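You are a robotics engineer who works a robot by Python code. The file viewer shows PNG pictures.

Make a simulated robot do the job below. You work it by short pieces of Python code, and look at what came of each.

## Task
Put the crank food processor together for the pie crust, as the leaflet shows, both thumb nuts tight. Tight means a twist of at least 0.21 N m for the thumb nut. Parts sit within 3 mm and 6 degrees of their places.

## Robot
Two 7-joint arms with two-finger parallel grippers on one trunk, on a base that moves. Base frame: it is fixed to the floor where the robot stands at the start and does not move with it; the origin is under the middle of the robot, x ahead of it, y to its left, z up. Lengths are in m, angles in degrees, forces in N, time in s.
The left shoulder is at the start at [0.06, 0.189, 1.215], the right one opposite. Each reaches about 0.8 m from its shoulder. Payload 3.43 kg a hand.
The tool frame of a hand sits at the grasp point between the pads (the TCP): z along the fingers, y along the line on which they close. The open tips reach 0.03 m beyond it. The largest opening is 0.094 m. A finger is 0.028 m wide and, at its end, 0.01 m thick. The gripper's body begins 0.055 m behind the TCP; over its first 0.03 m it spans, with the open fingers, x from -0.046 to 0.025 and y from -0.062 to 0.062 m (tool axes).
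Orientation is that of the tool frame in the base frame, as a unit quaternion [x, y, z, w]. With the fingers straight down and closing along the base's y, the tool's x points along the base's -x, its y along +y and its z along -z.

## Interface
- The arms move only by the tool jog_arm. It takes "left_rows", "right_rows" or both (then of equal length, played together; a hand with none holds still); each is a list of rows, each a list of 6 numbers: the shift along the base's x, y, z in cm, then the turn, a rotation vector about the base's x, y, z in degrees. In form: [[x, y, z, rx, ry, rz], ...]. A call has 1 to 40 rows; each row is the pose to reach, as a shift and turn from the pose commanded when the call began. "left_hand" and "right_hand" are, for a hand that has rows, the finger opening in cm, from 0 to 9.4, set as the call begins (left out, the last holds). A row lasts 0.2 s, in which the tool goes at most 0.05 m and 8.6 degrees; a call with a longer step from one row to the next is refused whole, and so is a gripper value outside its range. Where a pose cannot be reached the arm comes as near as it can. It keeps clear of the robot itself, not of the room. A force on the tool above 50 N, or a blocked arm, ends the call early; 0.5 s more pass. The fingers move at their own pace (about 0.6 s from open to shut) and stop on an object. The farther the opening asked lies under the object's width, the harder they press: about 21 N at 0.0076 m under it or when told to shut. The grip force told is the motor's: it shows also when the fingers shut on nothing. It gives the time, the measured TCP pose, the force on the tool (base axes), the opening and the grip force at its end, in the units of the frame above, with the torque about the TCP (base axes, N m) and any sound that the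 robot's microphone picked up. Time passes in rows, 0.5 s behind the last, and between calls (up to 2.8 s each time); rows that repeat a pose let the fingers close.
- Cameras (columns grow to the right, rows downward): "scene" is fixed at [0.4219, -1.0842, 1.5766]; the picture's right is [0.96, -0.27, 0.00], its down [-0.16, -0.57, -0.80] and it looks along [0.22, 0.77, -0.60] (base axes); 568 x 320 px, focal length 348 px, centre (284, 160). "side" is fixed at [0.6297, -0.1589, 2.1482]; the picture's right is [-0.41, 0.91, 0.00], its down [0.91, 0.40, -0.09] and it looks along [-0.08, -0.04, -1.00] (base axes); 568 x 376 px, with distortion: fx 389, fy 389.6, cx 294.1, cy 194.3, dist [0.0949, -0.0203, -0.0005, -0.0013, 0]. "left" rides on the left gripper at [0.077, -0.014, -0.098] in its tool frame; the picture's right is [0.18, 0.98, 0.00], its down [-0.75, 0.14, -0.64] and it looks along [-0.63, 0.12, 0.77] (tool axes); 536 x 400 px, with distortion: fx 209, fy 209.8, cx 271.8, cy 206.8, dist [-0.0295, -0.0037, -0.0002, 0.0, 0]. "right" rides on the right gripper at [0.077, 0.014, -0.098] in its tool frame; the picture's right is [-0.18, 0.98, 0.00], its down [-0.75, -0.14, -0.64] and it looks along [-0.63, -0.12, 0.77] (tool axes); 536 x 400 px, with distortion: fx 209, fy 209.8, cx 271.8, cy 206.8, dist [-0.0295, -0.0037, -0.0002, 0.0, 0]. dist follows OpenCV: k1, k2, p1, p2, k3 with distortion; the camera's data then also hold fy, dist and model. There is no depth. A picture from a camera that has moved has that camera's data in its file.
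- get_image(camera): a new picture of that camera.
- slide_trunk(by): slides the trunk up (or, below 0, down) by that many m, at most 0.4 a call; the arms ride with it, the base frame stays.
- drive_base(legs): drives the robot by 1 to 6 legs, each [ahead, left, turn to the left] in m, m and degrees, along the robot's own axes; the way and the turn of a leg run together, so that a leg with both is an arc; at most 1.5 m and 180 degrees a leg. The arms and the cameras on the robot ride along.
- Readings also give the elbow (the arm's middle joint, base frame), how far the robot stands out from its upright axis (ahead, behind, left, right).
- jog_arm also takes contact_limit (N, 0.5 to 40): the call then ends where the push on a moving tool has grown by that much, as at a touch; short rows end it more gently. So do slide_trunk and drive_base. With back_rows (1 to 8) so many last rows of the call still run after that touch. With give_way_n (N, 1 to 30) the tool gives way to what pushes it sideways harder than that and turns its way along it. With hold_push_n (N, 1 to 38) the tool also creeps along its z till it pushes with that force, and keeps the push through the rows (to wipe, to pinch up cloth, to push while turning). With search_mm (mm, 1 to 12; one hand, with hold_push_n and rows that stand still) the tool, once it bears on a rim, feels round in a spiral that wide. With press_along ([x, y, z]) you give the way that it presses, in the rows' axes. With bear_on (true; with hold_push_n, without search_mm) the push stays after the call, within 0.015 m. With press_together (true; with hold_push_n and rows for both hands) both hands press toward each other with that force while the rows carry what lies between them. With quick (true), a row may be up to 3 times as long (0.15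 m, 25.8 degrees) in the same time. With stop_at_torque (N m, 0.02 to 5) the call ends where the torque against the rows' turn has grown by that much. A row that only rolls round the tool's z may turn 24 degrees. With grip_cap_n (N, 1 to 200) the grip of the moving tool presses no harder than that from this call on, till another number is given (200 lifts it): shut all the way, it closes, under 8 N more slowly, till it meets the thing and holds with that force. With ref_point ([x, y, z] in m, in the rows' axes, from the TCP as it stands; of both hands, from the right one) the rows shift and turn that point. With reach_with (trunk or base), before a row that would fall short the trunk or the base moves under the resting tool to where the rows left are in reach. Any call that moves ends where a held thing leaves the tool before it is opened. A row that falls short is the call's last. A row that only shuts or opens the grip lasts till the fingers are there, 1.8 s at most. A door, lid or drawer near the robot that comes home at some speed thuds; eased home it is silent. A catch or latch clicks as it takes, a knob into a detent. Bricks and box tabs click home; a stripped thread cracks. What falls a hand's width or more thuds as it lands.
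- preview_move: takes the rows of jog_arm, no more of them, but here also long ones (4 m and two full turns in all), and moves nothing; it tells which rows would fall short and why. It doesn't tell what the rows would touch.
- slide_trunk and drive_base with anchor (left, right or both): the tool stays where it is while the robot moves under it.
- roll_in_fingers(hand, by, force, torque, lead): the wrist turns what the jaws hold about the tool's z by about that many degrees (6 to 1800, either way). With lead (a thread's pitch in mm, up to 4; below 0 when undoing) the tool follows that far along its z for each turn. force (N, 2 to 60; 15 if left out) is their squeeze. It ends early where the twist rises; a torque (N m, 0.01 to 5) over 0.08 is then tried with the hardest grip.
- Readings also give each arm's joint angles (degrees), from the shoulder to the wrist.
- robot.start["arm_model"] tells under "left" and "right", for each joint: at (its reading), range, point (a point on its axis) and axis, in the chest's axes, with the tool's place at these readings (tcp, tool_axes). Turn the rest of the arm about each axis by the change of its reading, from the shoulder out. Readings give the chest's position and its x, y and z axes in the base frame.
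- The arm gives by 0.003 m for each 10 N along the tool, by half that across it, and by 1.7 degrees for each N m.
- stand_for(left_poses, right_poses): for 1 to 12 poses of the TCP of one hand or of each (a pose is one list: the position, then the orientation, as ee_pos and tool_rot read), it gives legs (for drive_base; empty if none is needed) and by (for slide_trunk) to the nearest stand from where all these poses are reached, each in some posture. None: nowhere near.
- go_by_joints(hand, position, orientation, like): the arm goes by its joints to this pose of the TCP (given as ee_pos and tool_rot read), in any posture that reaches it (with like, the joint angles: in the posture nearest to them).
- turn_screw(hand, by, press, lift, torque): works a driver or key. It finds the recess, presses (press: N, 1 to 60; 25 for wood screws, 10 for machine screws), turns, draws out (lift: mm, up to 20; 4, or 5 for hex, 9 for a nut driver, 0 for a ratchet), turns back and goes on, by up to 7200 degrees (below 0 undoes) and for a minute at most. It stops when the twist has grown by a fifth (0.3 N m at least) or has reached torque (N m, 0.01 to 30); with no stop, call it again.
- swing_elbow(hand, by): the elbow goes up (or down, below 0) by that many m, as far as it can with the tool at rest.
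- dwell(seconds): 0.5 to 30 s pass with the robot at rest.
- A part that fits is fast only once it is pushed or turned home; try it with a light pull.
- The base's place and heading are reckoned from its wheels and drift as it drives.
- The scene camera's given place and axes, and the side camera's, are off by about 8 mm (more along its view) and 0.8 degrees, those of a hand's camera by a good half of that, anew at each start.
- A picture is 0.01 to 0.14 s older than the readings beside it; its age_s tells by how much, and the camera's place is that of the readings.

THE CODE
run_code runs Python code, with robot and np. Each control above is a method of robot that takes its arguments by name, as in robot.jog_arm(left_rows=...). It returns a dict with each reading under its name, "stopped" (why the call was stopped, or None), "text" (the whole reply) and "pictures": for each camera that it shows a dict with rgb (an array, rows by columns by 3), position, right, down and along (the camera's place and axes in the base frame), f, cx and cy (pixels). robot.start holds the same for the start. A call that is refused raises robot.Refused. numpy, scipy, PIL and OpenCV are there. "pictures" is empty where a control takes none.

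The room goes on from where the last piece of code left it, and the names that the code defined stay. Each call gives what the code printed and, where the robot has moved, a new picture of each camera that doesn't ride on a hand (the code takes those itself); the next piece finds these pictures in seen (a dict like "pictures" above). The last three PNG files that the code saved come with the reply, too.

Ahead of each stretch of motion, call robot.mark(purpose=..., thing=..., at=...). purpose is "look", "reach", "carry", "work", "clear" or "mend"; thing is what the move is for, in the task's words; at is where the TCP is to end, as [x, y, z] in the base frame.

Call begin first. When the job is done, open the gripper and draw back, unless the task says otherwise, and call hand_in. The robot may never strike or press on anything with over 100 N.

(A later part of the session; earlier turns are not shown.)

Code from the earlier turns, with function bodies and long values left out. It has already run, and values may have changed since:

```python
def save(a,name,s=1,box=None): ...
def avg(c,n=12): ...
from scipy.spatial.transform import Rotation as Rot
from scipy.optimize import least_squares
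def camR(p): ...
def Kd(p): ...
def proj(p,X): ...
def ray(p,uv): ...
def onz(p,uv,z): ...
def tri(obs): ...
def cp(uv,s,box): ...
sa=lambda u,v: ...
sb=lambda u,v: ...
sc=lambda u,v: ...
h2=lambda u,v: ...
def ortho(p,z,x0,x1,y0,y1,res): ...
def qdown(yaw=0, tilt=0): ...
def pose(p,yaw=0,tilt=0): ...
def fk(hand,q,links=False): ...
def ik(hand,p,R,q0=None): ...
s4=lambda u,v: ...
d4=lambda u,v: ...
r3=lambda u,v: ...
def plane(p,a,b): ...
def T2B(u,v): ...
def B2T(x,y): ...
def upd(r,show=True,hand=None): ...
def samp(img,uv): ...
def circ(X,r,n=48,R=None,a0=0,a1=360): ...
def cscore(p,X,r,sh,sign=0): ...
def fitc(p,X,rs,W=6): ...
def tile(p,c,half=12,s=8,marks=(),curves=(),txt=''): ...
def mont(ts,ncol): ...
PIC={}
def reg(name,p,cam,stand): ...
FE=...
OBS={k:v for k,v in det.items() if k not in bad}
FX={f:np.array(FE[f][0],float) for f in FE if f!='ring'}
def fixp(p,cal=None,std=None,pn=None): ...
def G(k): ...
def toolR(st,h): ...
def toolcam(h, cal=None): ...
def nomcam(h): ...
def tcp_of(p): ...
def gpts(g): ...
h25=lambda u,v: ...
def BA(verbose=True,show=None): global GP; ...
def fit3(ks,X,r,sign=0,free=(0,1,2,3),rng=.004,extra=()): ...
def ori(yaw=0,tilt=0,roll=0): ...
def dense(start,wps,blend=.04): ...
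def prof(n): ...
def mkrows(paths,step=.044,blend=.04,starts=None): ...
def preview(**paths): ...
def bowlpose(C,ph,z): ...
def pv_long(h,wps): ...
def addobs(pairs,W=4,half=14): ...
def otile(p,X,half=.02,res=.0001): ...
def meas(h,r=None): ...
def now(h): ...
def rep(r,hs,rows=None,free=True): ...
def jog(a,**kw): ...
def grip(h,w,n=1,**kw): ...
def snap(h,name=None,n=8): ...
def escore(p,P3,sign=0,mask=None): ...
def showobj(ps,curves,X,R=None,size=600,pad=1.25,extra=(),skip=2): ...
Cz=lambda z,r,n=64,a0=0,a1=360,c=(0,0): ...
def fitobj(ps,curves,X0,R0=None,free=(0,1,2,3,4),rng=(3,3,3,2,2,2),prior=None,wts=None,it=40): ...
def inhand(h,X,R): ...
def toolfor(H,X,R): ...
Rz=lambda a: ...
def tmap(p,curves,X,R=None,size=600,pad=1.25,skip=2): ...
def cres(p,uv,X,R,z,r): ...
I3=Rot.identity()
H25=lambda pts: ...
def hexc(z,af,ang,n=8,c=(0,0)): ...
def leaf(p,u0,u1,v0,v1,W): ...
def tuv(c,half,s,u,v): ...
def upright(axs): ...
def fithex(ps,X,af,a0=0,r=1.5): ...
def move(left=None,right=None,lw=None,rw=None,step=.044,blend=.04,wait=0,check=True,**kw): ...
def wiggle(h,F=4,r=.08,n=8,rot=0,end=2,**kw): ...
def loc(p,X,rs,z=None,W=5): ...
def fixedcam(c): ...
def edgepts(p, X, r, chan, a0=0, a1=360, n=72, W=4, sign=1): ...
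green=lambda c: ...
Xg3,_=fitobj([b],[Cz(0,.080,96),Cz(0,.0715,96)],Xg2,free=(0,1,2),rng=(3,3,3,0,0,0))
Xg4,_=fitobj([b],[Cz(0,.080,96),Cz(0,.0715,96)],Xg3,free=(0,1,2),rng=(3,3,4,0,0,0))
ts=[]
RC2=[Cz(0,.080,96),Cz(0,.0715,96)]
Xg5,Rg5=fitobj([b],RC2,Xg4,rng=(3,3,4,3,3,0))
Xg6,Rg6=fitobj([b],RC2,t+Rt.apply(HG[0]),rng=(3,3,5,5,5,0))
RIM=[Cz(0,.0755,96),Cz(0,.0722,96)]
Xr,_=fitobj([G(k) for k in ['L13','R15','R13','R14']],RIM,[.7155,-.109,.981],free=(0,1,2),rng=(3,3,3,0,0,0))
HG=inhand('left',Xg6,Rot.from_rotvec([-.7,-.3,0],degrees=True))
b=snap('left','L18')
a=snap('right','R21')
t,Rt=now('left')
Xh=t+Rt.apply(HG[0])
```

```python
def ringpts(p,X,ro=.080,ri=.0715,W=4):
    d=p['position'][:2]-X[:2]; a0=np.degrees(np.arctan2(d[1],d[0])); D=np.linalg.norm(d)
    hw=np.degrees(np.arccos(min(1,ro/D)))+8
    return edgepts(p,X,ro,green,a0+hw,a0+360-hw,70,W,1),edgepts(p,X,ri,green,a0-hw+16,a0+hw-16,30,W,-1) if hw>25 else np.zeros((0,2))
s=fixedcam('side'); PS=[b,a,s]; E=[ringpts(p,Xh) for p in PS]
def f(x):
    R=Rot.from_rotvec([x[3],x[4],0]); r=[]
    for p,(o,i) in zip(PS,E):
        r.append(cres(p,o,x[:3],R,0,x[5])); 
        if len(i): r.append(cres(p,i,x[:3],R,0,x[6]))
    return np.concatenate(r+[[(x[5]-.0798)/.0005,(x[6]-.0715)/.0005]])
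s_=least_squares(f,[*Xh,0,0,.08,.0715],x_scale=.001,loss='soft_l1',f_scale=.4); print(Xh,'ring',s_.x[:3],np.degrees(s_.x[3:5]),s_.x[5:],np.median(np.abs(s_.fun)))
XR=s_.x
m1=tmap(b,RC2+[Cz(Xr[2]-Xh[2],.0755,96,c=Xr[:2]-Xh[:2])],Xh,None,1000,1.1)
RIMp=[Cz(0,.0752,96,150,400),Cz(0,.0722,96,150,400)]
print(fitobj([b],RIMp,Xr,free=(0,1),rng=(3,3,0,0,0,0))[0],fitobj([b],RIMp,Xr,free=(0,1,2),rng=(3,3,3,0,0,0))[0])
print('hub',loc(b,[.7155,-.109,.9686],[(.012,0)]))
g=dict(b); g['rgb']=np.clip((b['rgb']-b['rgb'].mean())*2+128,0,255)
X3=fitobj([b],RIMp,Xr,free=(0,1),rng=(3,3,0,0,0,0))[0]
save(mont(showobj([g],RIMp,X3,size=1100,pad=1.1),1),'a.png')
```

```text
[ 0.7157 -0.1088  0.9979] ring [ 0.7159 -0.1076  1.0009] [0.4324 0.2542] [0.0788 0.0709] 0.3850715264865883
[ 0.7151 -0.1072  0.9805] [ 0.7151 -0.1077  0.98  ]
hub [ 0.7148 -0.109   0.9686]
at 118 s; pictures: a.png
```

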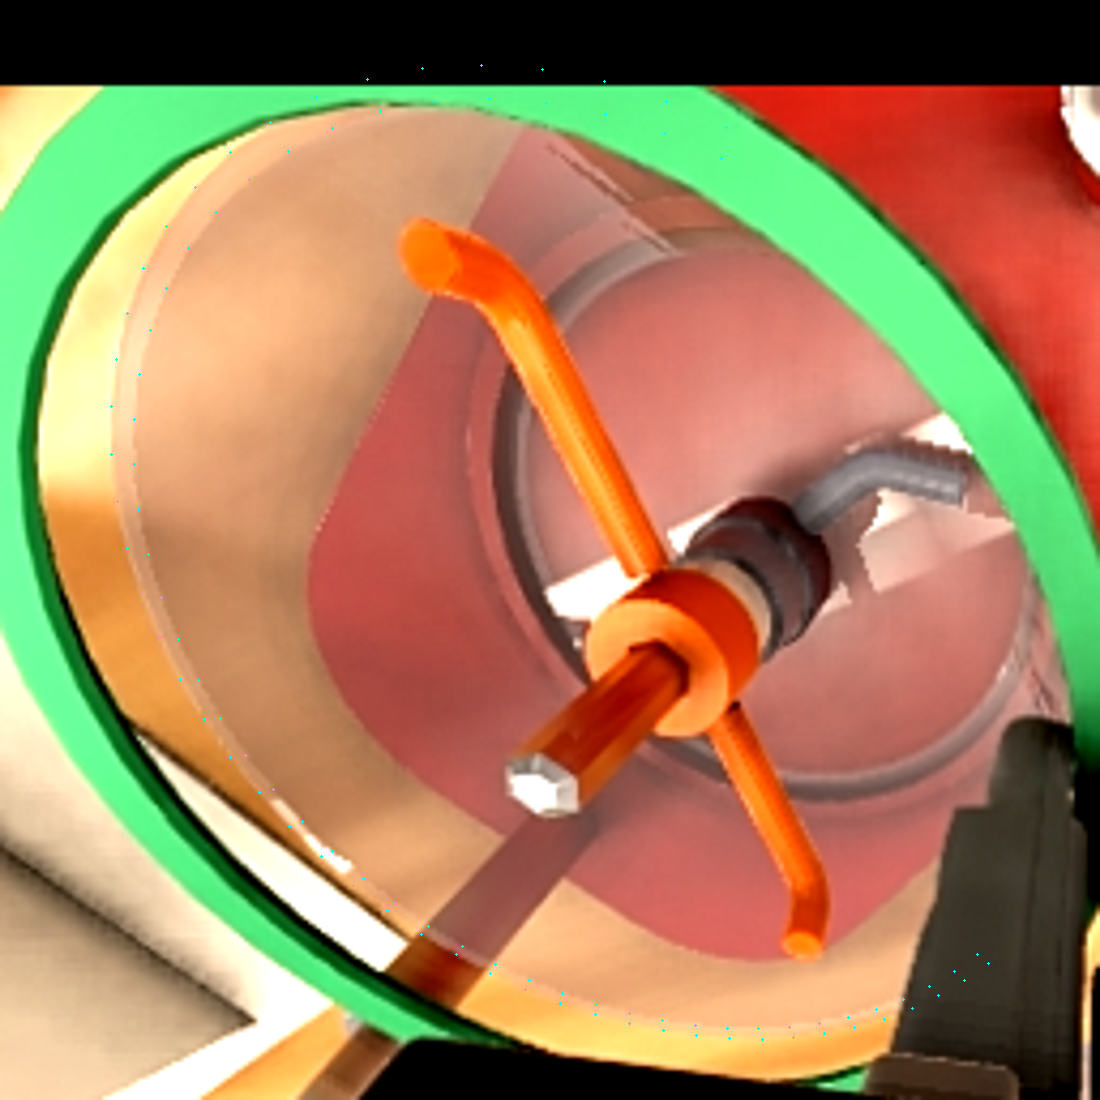

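```python
t,Rt=now('left'); HG=inhand('left',XR[:3],Rot.from_rotvec([XR[3]*.5,XR[4]*.5,0]))
move(left=[toolfor(HG,[.7153,-.1077,.993],I3),toolfor(HG,[.7153,-.1077,.978],I3)],step=.004,contact_limit=3)
t,Rt=now('left'); print('ring top',t+Rt.apply(HG[0]))
b=snap('left','L19'); a=snap('right','R22')
save(tile(a,proj(a,[.7155,-.109,.98])[0],70,8),'b.png'); save(b,'a.png',2.5)
```

```text
left tcp [ 0.7344 -0.0363  1.0129] inn None rd-cam [1.3 1.  1.2] yaw -16.0 z [ 0.002  0.01  -1.   ] F [0.2, -0.9, 0.1] T [-0.02, 0.02, -0.01] w 0.0088 g 21.1 q [-14.4, 63.7, 12.2, 64.5, -0.9, 39.4, -11.2]
STOPPED: stopped in row 6 (left hand): the force on the tool changed by as much as was asked; the commanded pose now lies on the row's line, as far along as the tool got
ring top [ 0.7153 -0.1076  0.9888]
at 120 s; pictures: scene, side, b.png, a.png
```

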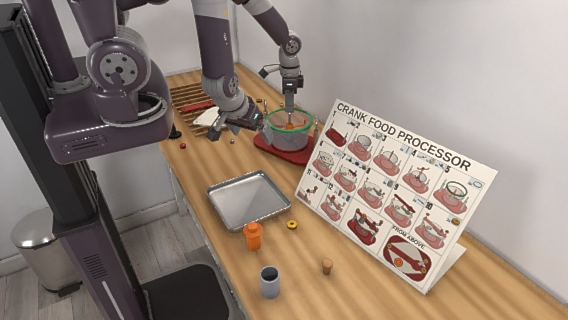

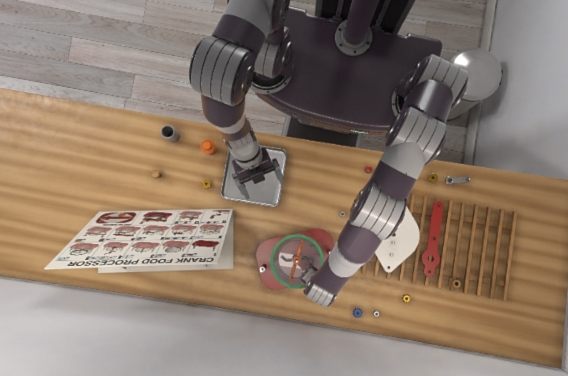

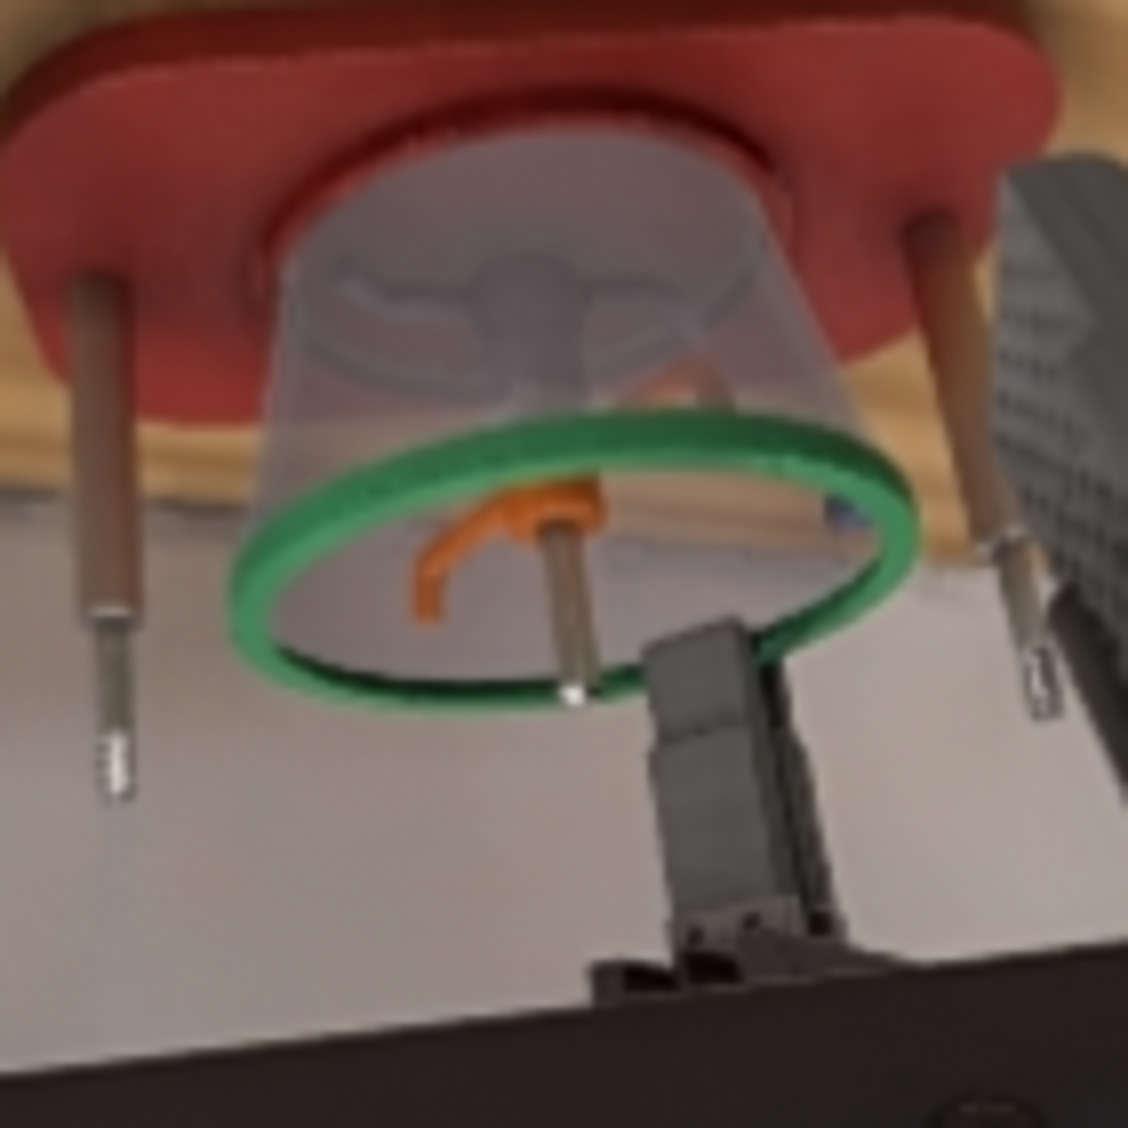

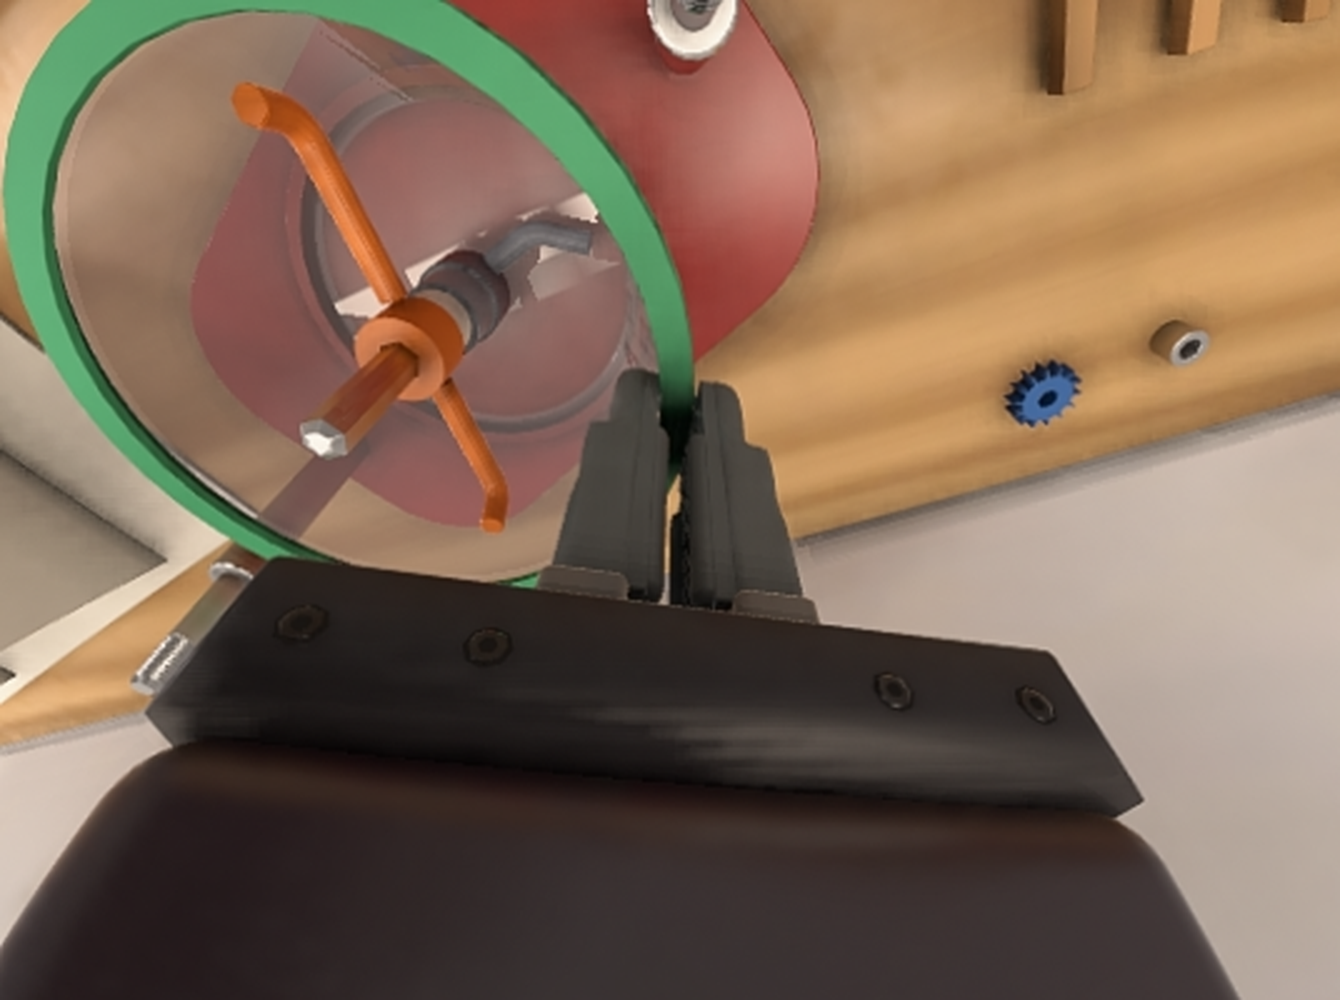

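```python
wiggle('left',F=2.5,r=.1,n=8)
t,Rt=now('left'); print('ring top',t+Rt.apply(HG[0]))
b=snap('left','L20'); a=snap('right','R23'); s=fixedcam('side')
def fitring(PS,X0):
    E=[ringpts(p,X0,.0788,.0709) for p in PS]
    def f(x):
        R=Rot.from_rotvec([x[3],x[4],0]); r=[]
        for p,(o,i) in zip(PS,E):
            r.append(cres(p,o,x[:3],R,0,.0788)); 
            if len(i): r.append(cres(p,i,x[:3],R,0,.0709))
        return np.concatenate(r)
    s_=least_squares(f,[*X0,0,0],x_scale=.001,loss='soft_l1',f_scale=.4); print('ring',s_.x[:3],np.degrees(s_.x[3:5]),np.median(np.abs(s_.fun))); return s_.x
fitring([b,a,s],t+Rt.apply(HG[0]))
save(tile(a,proj(a,[.7155,-.109,.98])[0],70,8),'b.png'); save(b,'a.png',2.5)
```

```text
left tcp [ 0.7352 -0.0377  1.0119] inn None rd-cam [-0.5 -1.3  1.5] yaw -16.0 z [ 0.003  0.01  -1.   ] F [0.6, 0.5, 0.0] T [0.02, -0.03, -0.01] w 0.0088 g 21.1 q [-14.6, 63.7, 12.3, 64.6, -0.9, 39.2, -11.0]
ring top [ 0.7162 -0.109   0.9878]
ring [ 0.716  -0.1092  0.9878] [0.1909 0.2102] 0.24144934715218244
at 122 s; pictures: scene, side, b.png, a.png
```

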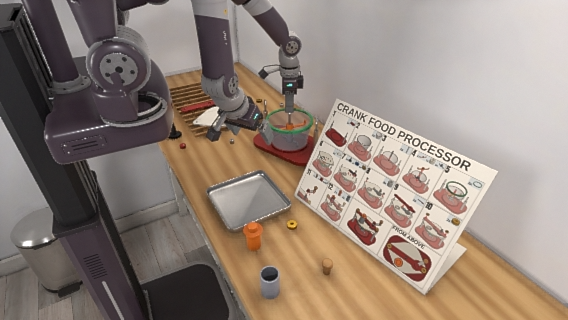

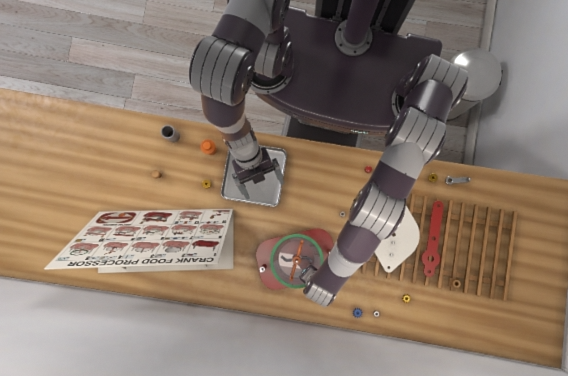

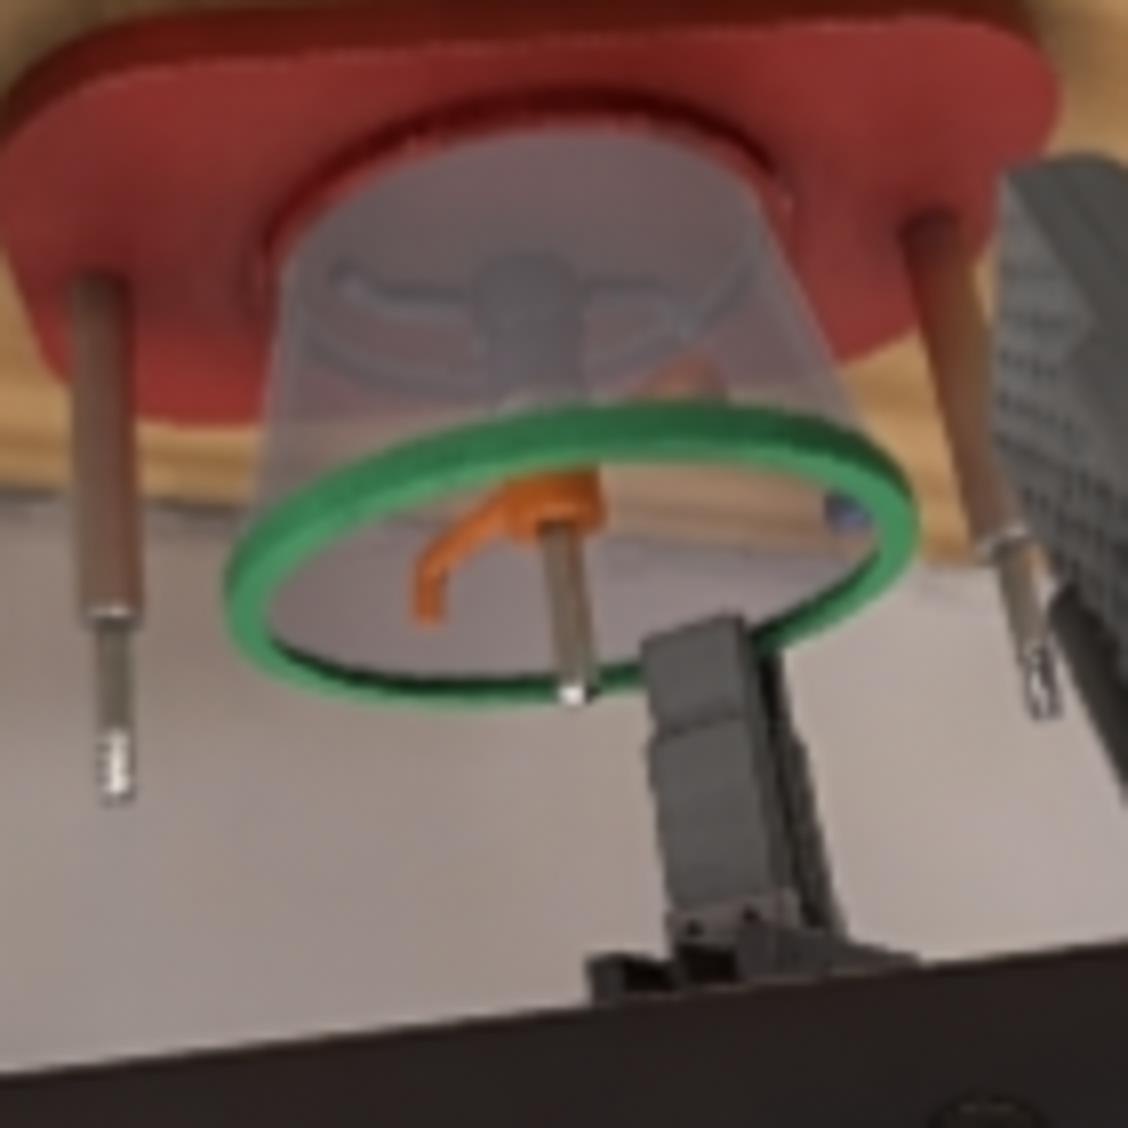

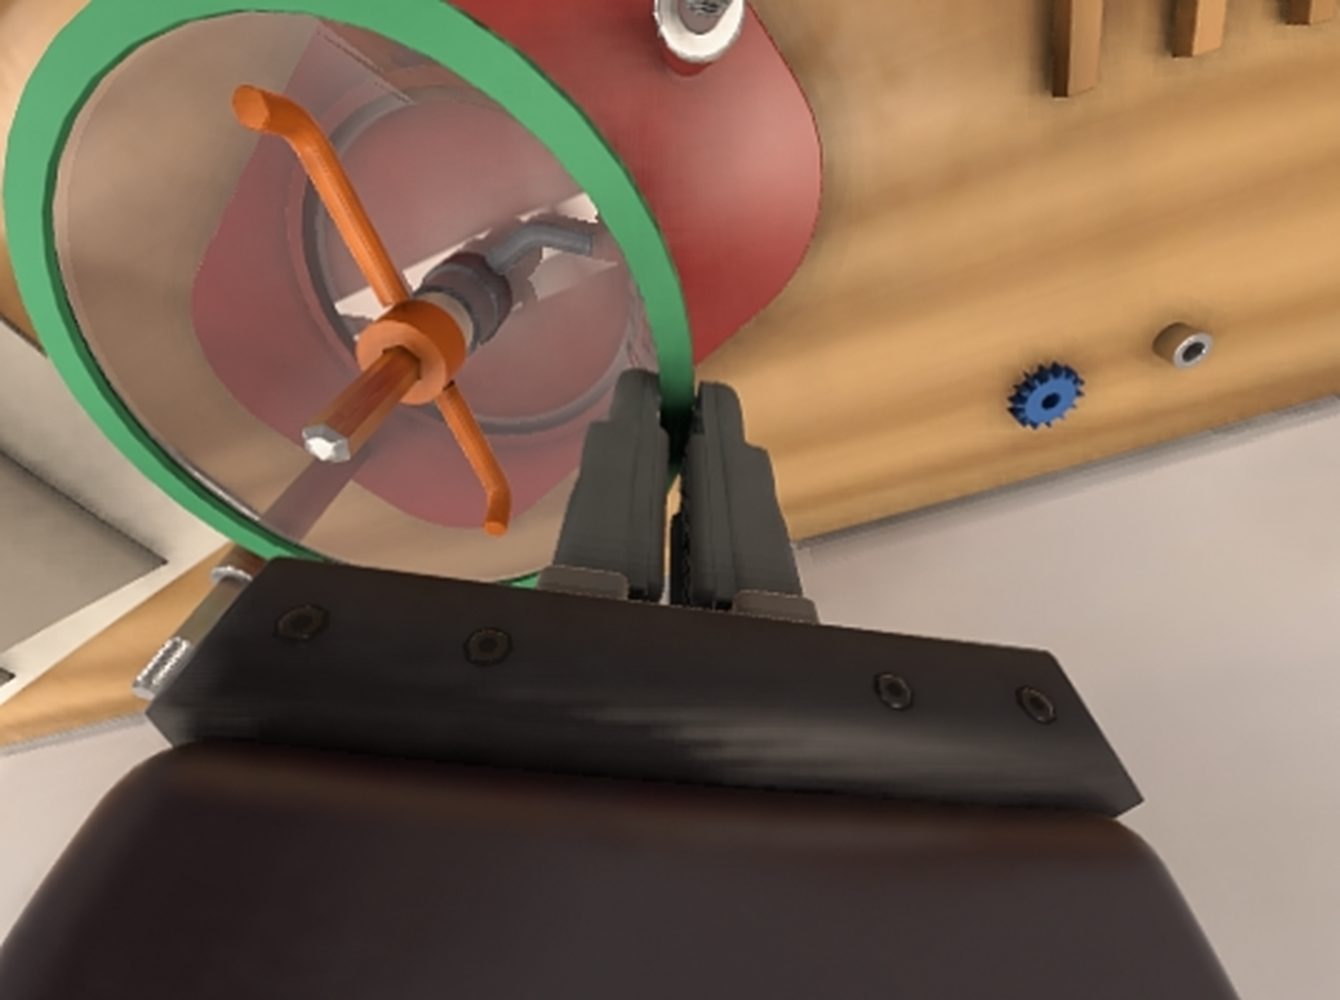

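```python
def ruler(xy,z0,z1): return np.array([[xy[0],xy[1],z] for z in np.arange(z0,z1+1e-6,.005)])
p=G('R20'); g=dict(p); g['rgb']=np.clip((p['rgb']-110)*3+128,0,255)
t1=tile(g,proj(p,[.7155,-.109,.98])[0],45,12,[],[proj(p,circ([.7158,-.1088,.9805],.0752,48))])
save(t1,'a.png')
ts=[]
for f in ['p1s','p2s']:
    for p in [a,G('L13'),b]:
        ts.append(tile(p,proj(p,np.r_[FX[f][:2],1.0])[0],22,11,[],[proj(p,ruler(FX[f][:2],.98,1.03))]))
save(mont(ts,3),'b.png')
print(FX['p1s'],FX['p2s'])
save(mont(showobj([a],[Cz(0,.0788,96),Cz(0,.0709,96),Cz(-.007,.0788,96)],np.array([.716,-.1092,.9878]),size=1300,pad=1.05,skip=3),1),'c.png')
```

```text
[ 0.6541 -0.0235  0.9795] [ 0.7788 -0.1932  0.9812]
at 122 s; pictures: a.png, b.png, c.png
```

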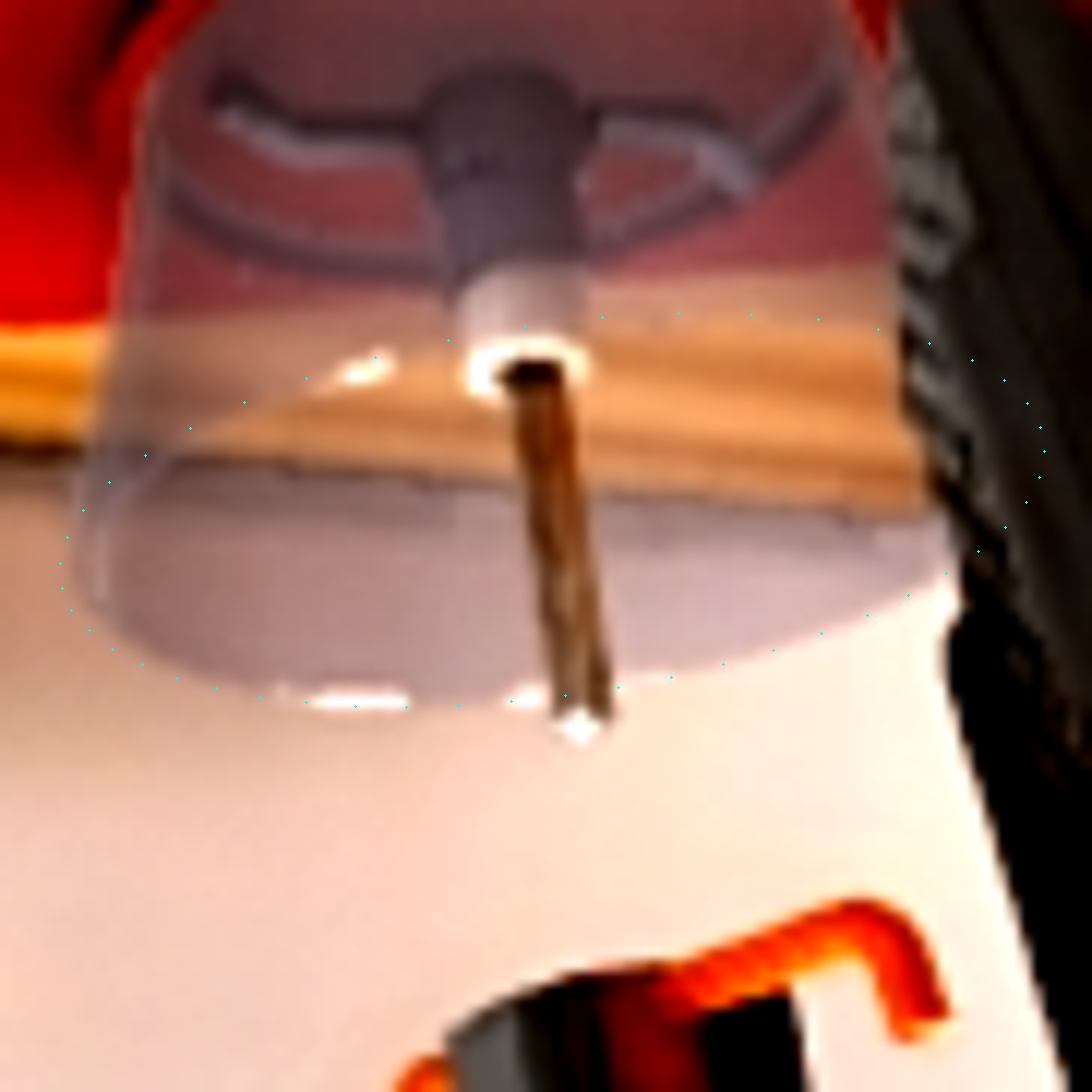

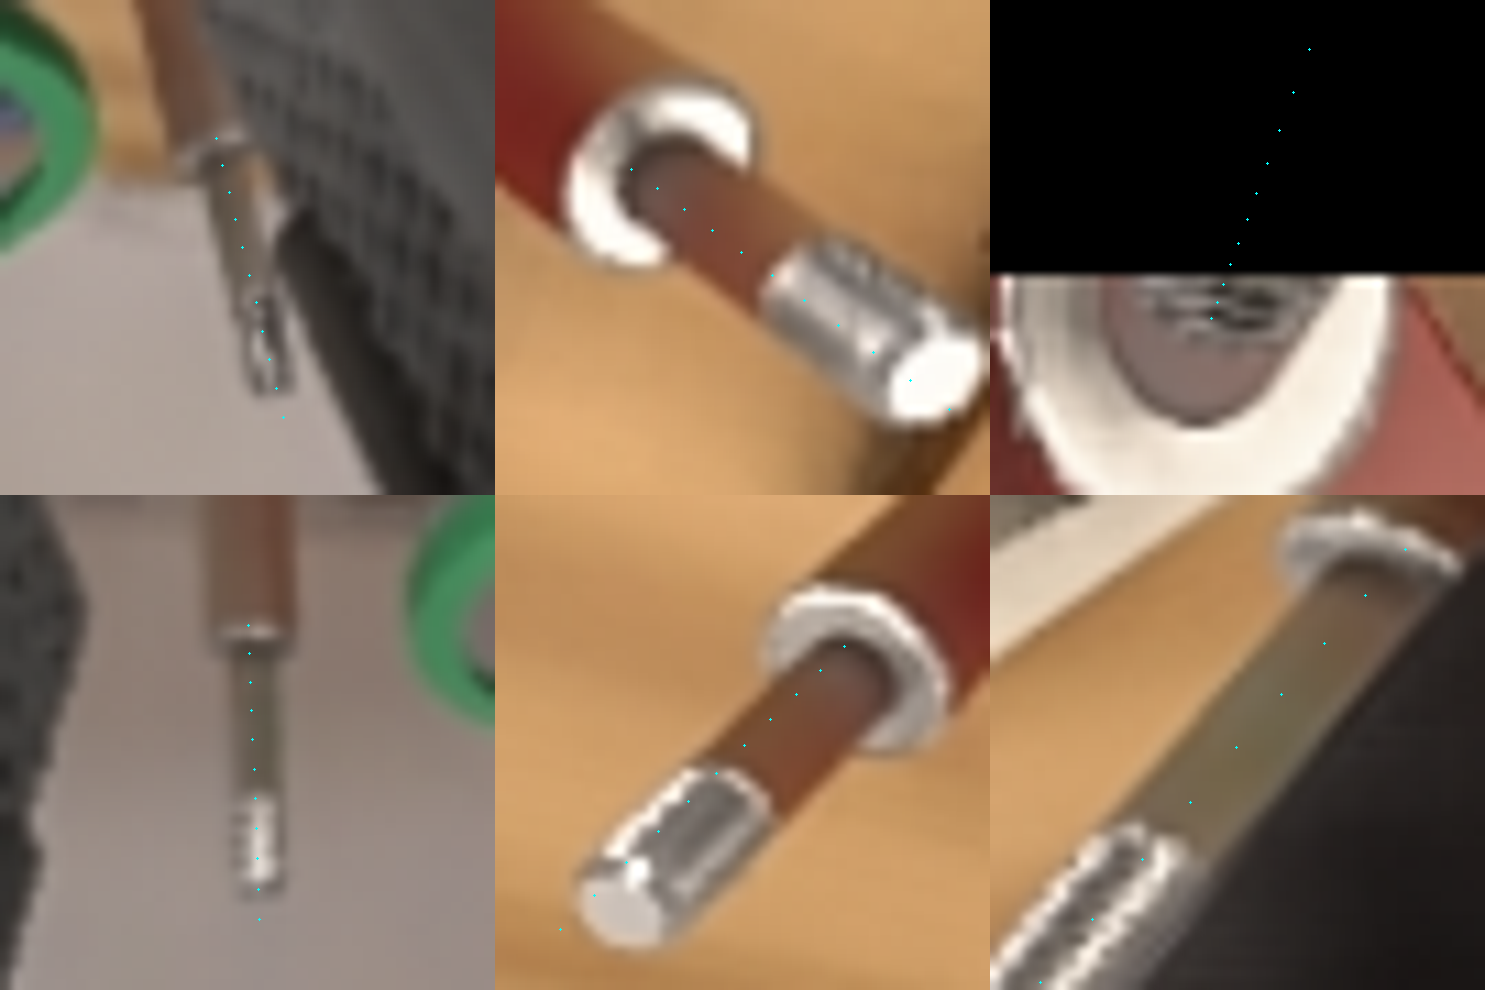

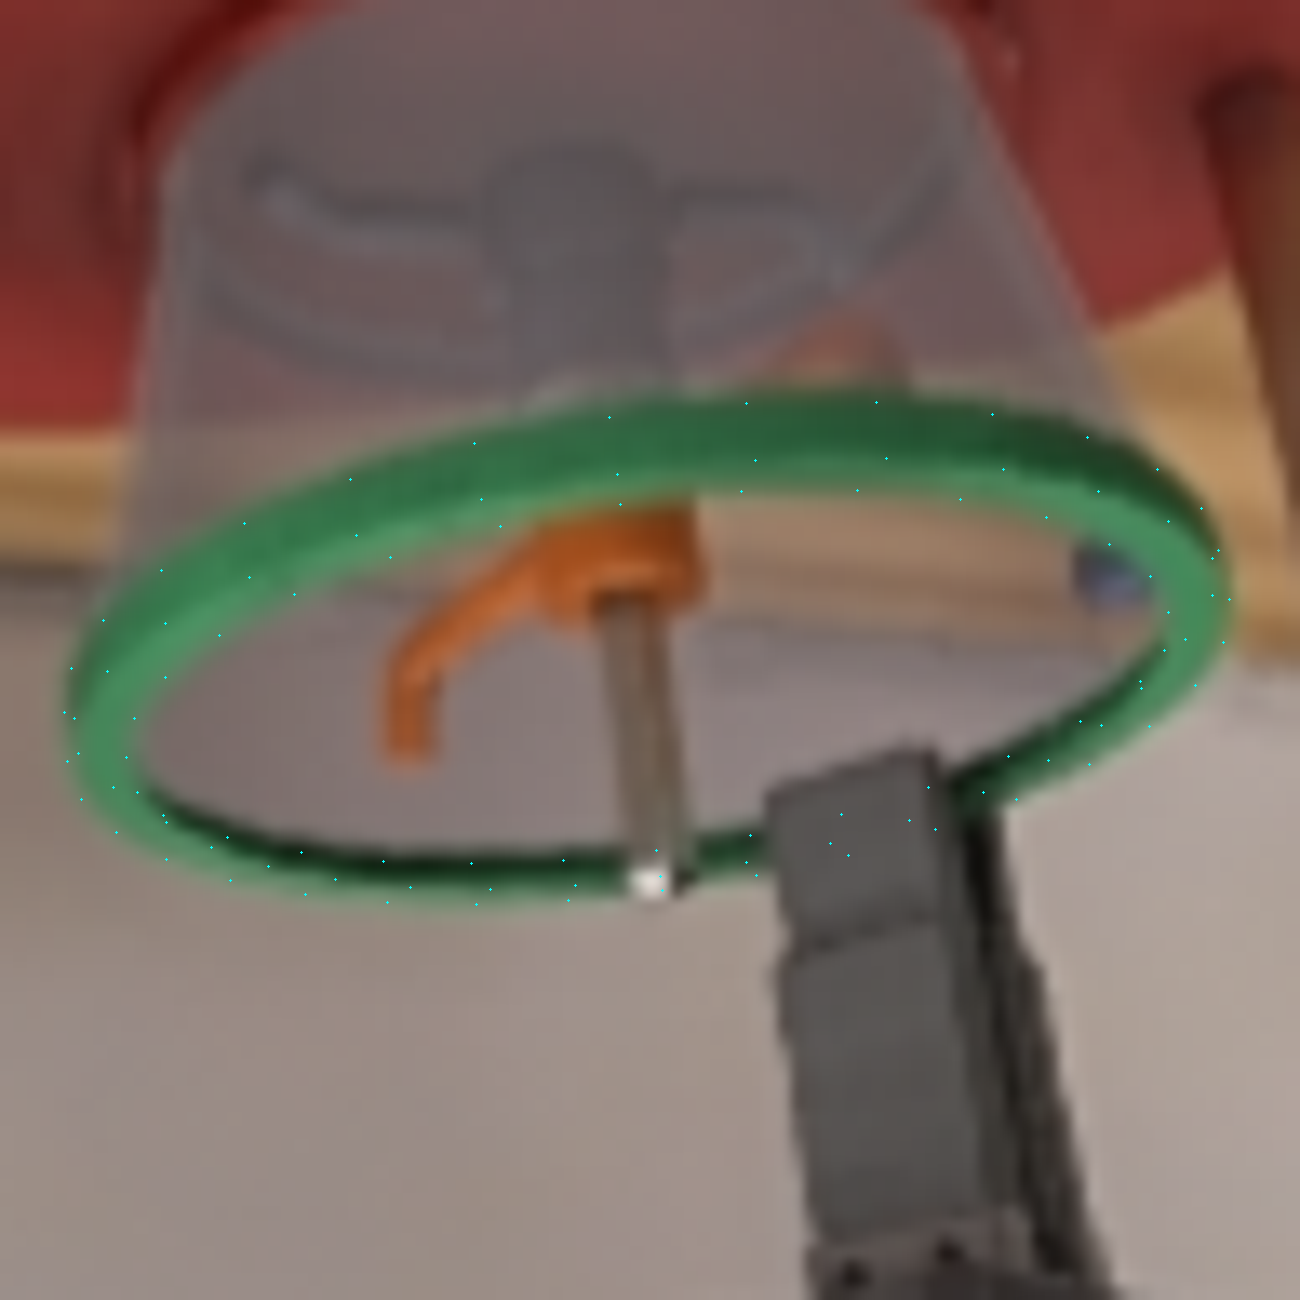

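```python
RIMp=[Cz(0,.0722,96,170,350)]
for k in ['L18','L19','L20']:
    p=G(k); t,Rt=PIC[k]['tcp']; Xh=t+Rt.apply(HG[0])
    hub=loc(p,[.7155,-.109,.9686],[(.012,0)]); rim=fitobj([p],RIMp,[.7155,-.108,.9805],free=(0,1),rng=(2.5,2.5,0,0,0,0))[0]
    print(k,'ring',Xh,'rim-ring',np.round((rim-Xh)[:2]*1e3,1),'hub-ring',np.round((hub-Xh)[:2]*1e3,1), 'p1',loc(p,np.r_[FX['p1s'][:2],.9835],[(.007,1)]), 'blue',loc(p,FX['blue'],FE['blue'][1])-FX['blue'])
g=dict(b); g['rgb']=np.clip((b['rgb']-b['rgb'].mean())*2+128,0,255)
save(mont(showobj([g],RIMp,rim,size=1100,pad=1.1),1),'a.png')
```

```text
L18 ring [ 0.7159 -0.1076  1.0009] rim-ring [-1.8 -2.8] hub-ring [-1.1 -1.4] p1 [ 0.6535 -0.0228  0.9835] blue [-0.0002  0.0023  0.    ]
L19 ring [ 0.7153 -0.1076  0.9888] rim-ring [-0.1 -3.8] hub-ring [-0.4 -2. ] p1 [ 0.6532 -0.0235  0.9835] blue [-0.0008  0.0013  0.    ]
L20 ring [ 0.7162 -0.109   0.9878] rim-ring [-0.2 -2.8] hub-ring [ 0.1 -1.2] p1 [ 0.6546 -0.024   0.9835] blue [0.0006 0.0009 0.    ]
at 122 s; pictures: a.png
```

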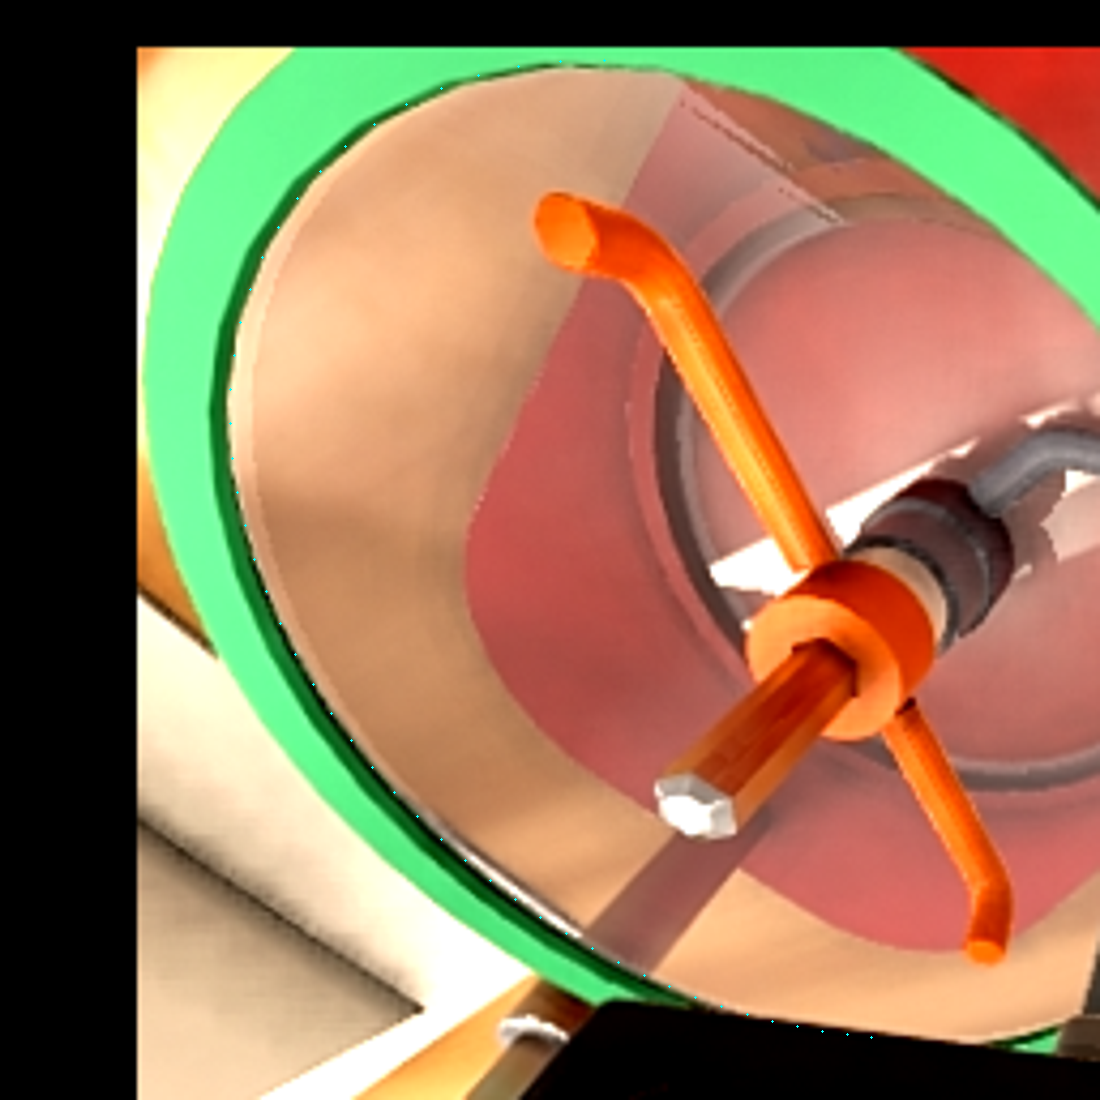

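```python
robot.mark(purpose='clear',thing='seal ring',at=[.735,-.038,1.06])
grip('left',1.9)
b=snap('left','L21'); a=snap('right','R24'); s=fixedcam('side')
x=fitring([b,a,s],np.array([.716,-.109,.9845]))
save(mont(showobj([a],[Cz(0,.0788,96),Cz(0,.0709,96),Cz(-.008,.0788,96)],np.array([.716,-.109,.9835]),size=1300,pad=1.4,skip=3),1),'c.png'); save(b,'a.png',2)
```

```text
left tcp [ 0.7352 -0.0377  1.0119] inn [ 0.2 -0.   0.1] rd-cam [-0.5 -1.3  1.5] yaw -16.0 z [ 0.003  0.01  -1.   ] F [0.39, 0.04, -0.02] T [-0.02, 0.02, -0.02] w 0.0187 g 0.1 q [-14.5, 63.8, 12.2, 64.4, -0.9, 39.4, -11.0]
ring [ 0.7166 -0.109   0.9832] [0.0361 0.0336] 0.2162377143172854
at 123 s; pictures: scene, side, c.png, a.png
```

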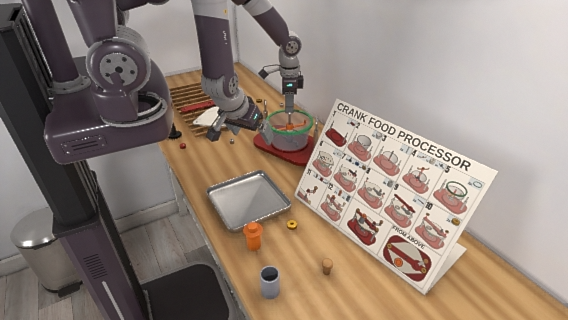

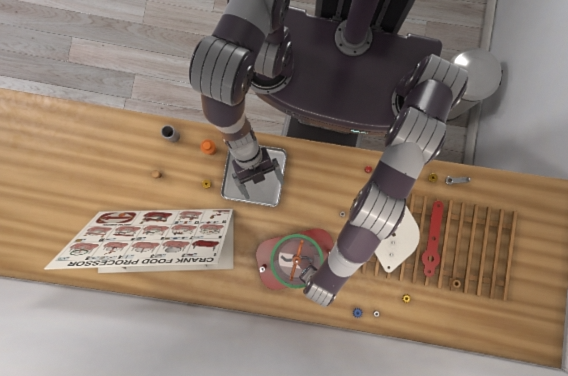

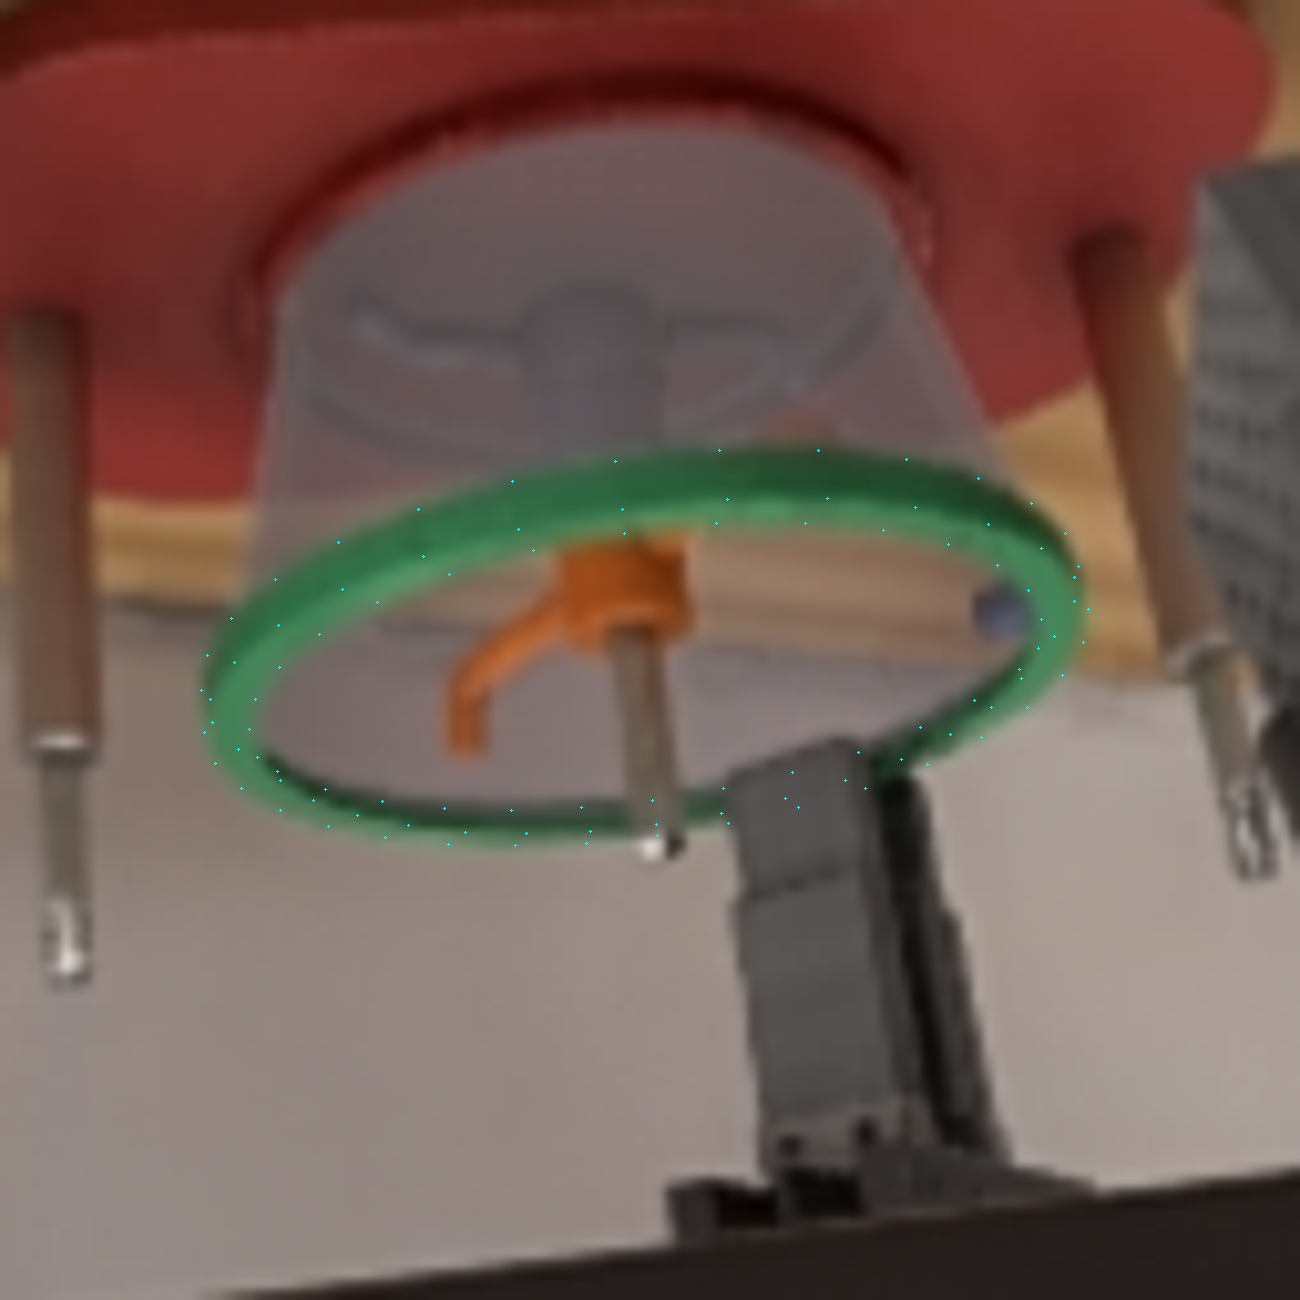

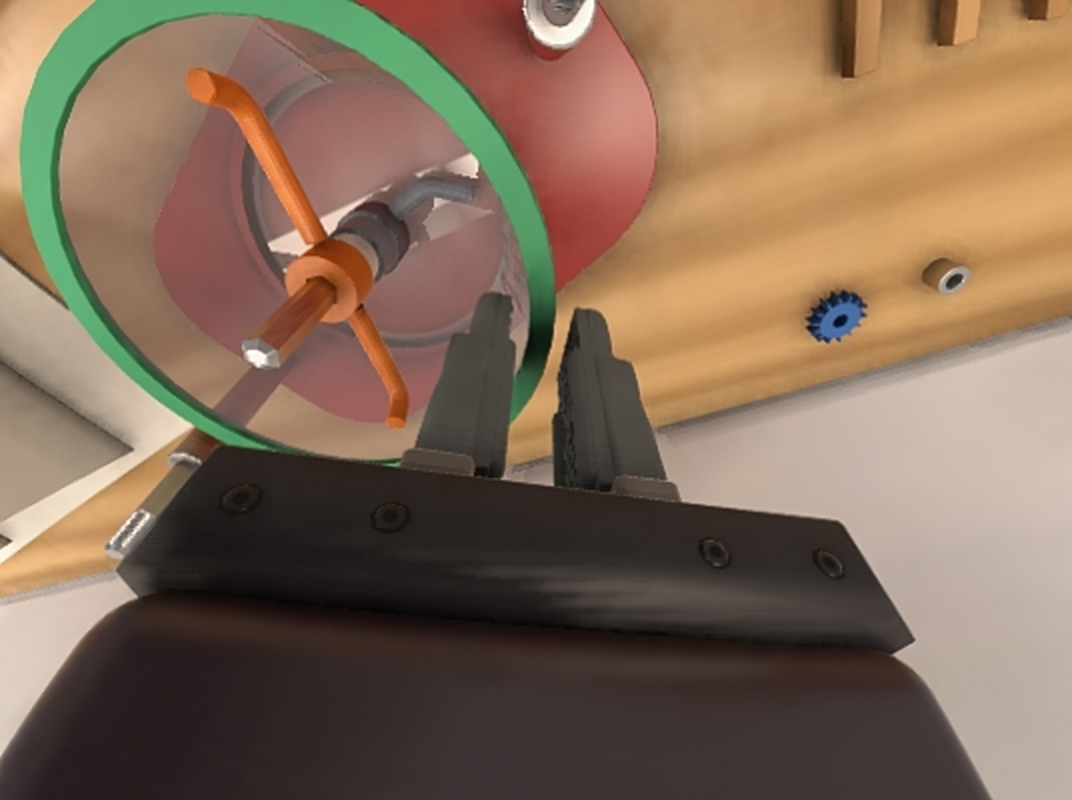

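```python
t,Rt=now('left'); cl=np.array([.5106,.0929])
robot.mark(purpose='reach',thing='lid',at=[.5106,.0929,.929])
move(left=[([t[0],t[1],1.08],Rt)],step=.04)
move(left=[([.59,.05,1.08],ori(-14)),([cl[0],cl[1],1.02],ori(-13)),([cl[0],cl[1],.96],ori(-13))],lw=6.6,blend=.05)
b=snap('left','L22'); a=snap('right','R25'); save(b,'a.png',2.5)
FE['p1s']=(0,[(.0070,1)]); FE['p2s']=(0,[(.0070,1)])
FX['p1s'][2]=.9832; FX['p2s'][2]=.9832
for k in [k for k in OBS if k[0] in('p1s','p2s')]: del OBS[k]
ts=[]
KS=['L6','L13','L7','L11','R12','R15','R18','R25','L21']
for f in ['p1s','p2s']:
    for k in KS:
        p=G(k); c=proj(p,np.r_[FX[f][:2],1.0])[0]
        if 0<c[0]<536 and 0<c[1]<260:
            hf=int(max(16,np.linalg.norm(np.diff(proj(p,ruler(FX[f][:2],.98,1.03))[[0,-1]],axis=0))*.7))
            ts.append(tile(p,c,hf,400/(2*hf+1)+1e-6,[],[proj(p,circ(FX[f],.007,16)),proj(p,circ(np.r_[FX[f][:2],1.025],.0037,12))],f+k))
save(mont(ts,4),'b.png')
```

```text
left tcp [ 0.7355 -0.0378  1.0796] inn [ 0.8 -0.1 -1. ] rd-cam [ 0.  -0.6  0.9] yaw -16.0 z [ 0.003  0.01  -1.   ] F [-0.9, 0.3, -0.3] T [-0.03, -0.03, 0.01] w 0.0187 g 0.0 q [-14.5, 55.0, 11.3, 68.9, -0.8, 44.5, -11.2]
left tcp [0.5104 0.0931 0.9597] inn [-0.4  0.6 -0.8] rd-cam [-0.7  0.3  1.4] yaw -13.2 z [ 0.002 -0.    -1.   ] F [-0.5, 0.1, 0.0] T [0.03, -0.01, -0.01] w 0.0658 g 0.0 q [8.7, 44.4, 37.0, 101.6, -2.9, -3.2, -29.5]
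at 126 s; pictures: scene, side, a.png, b.png
```

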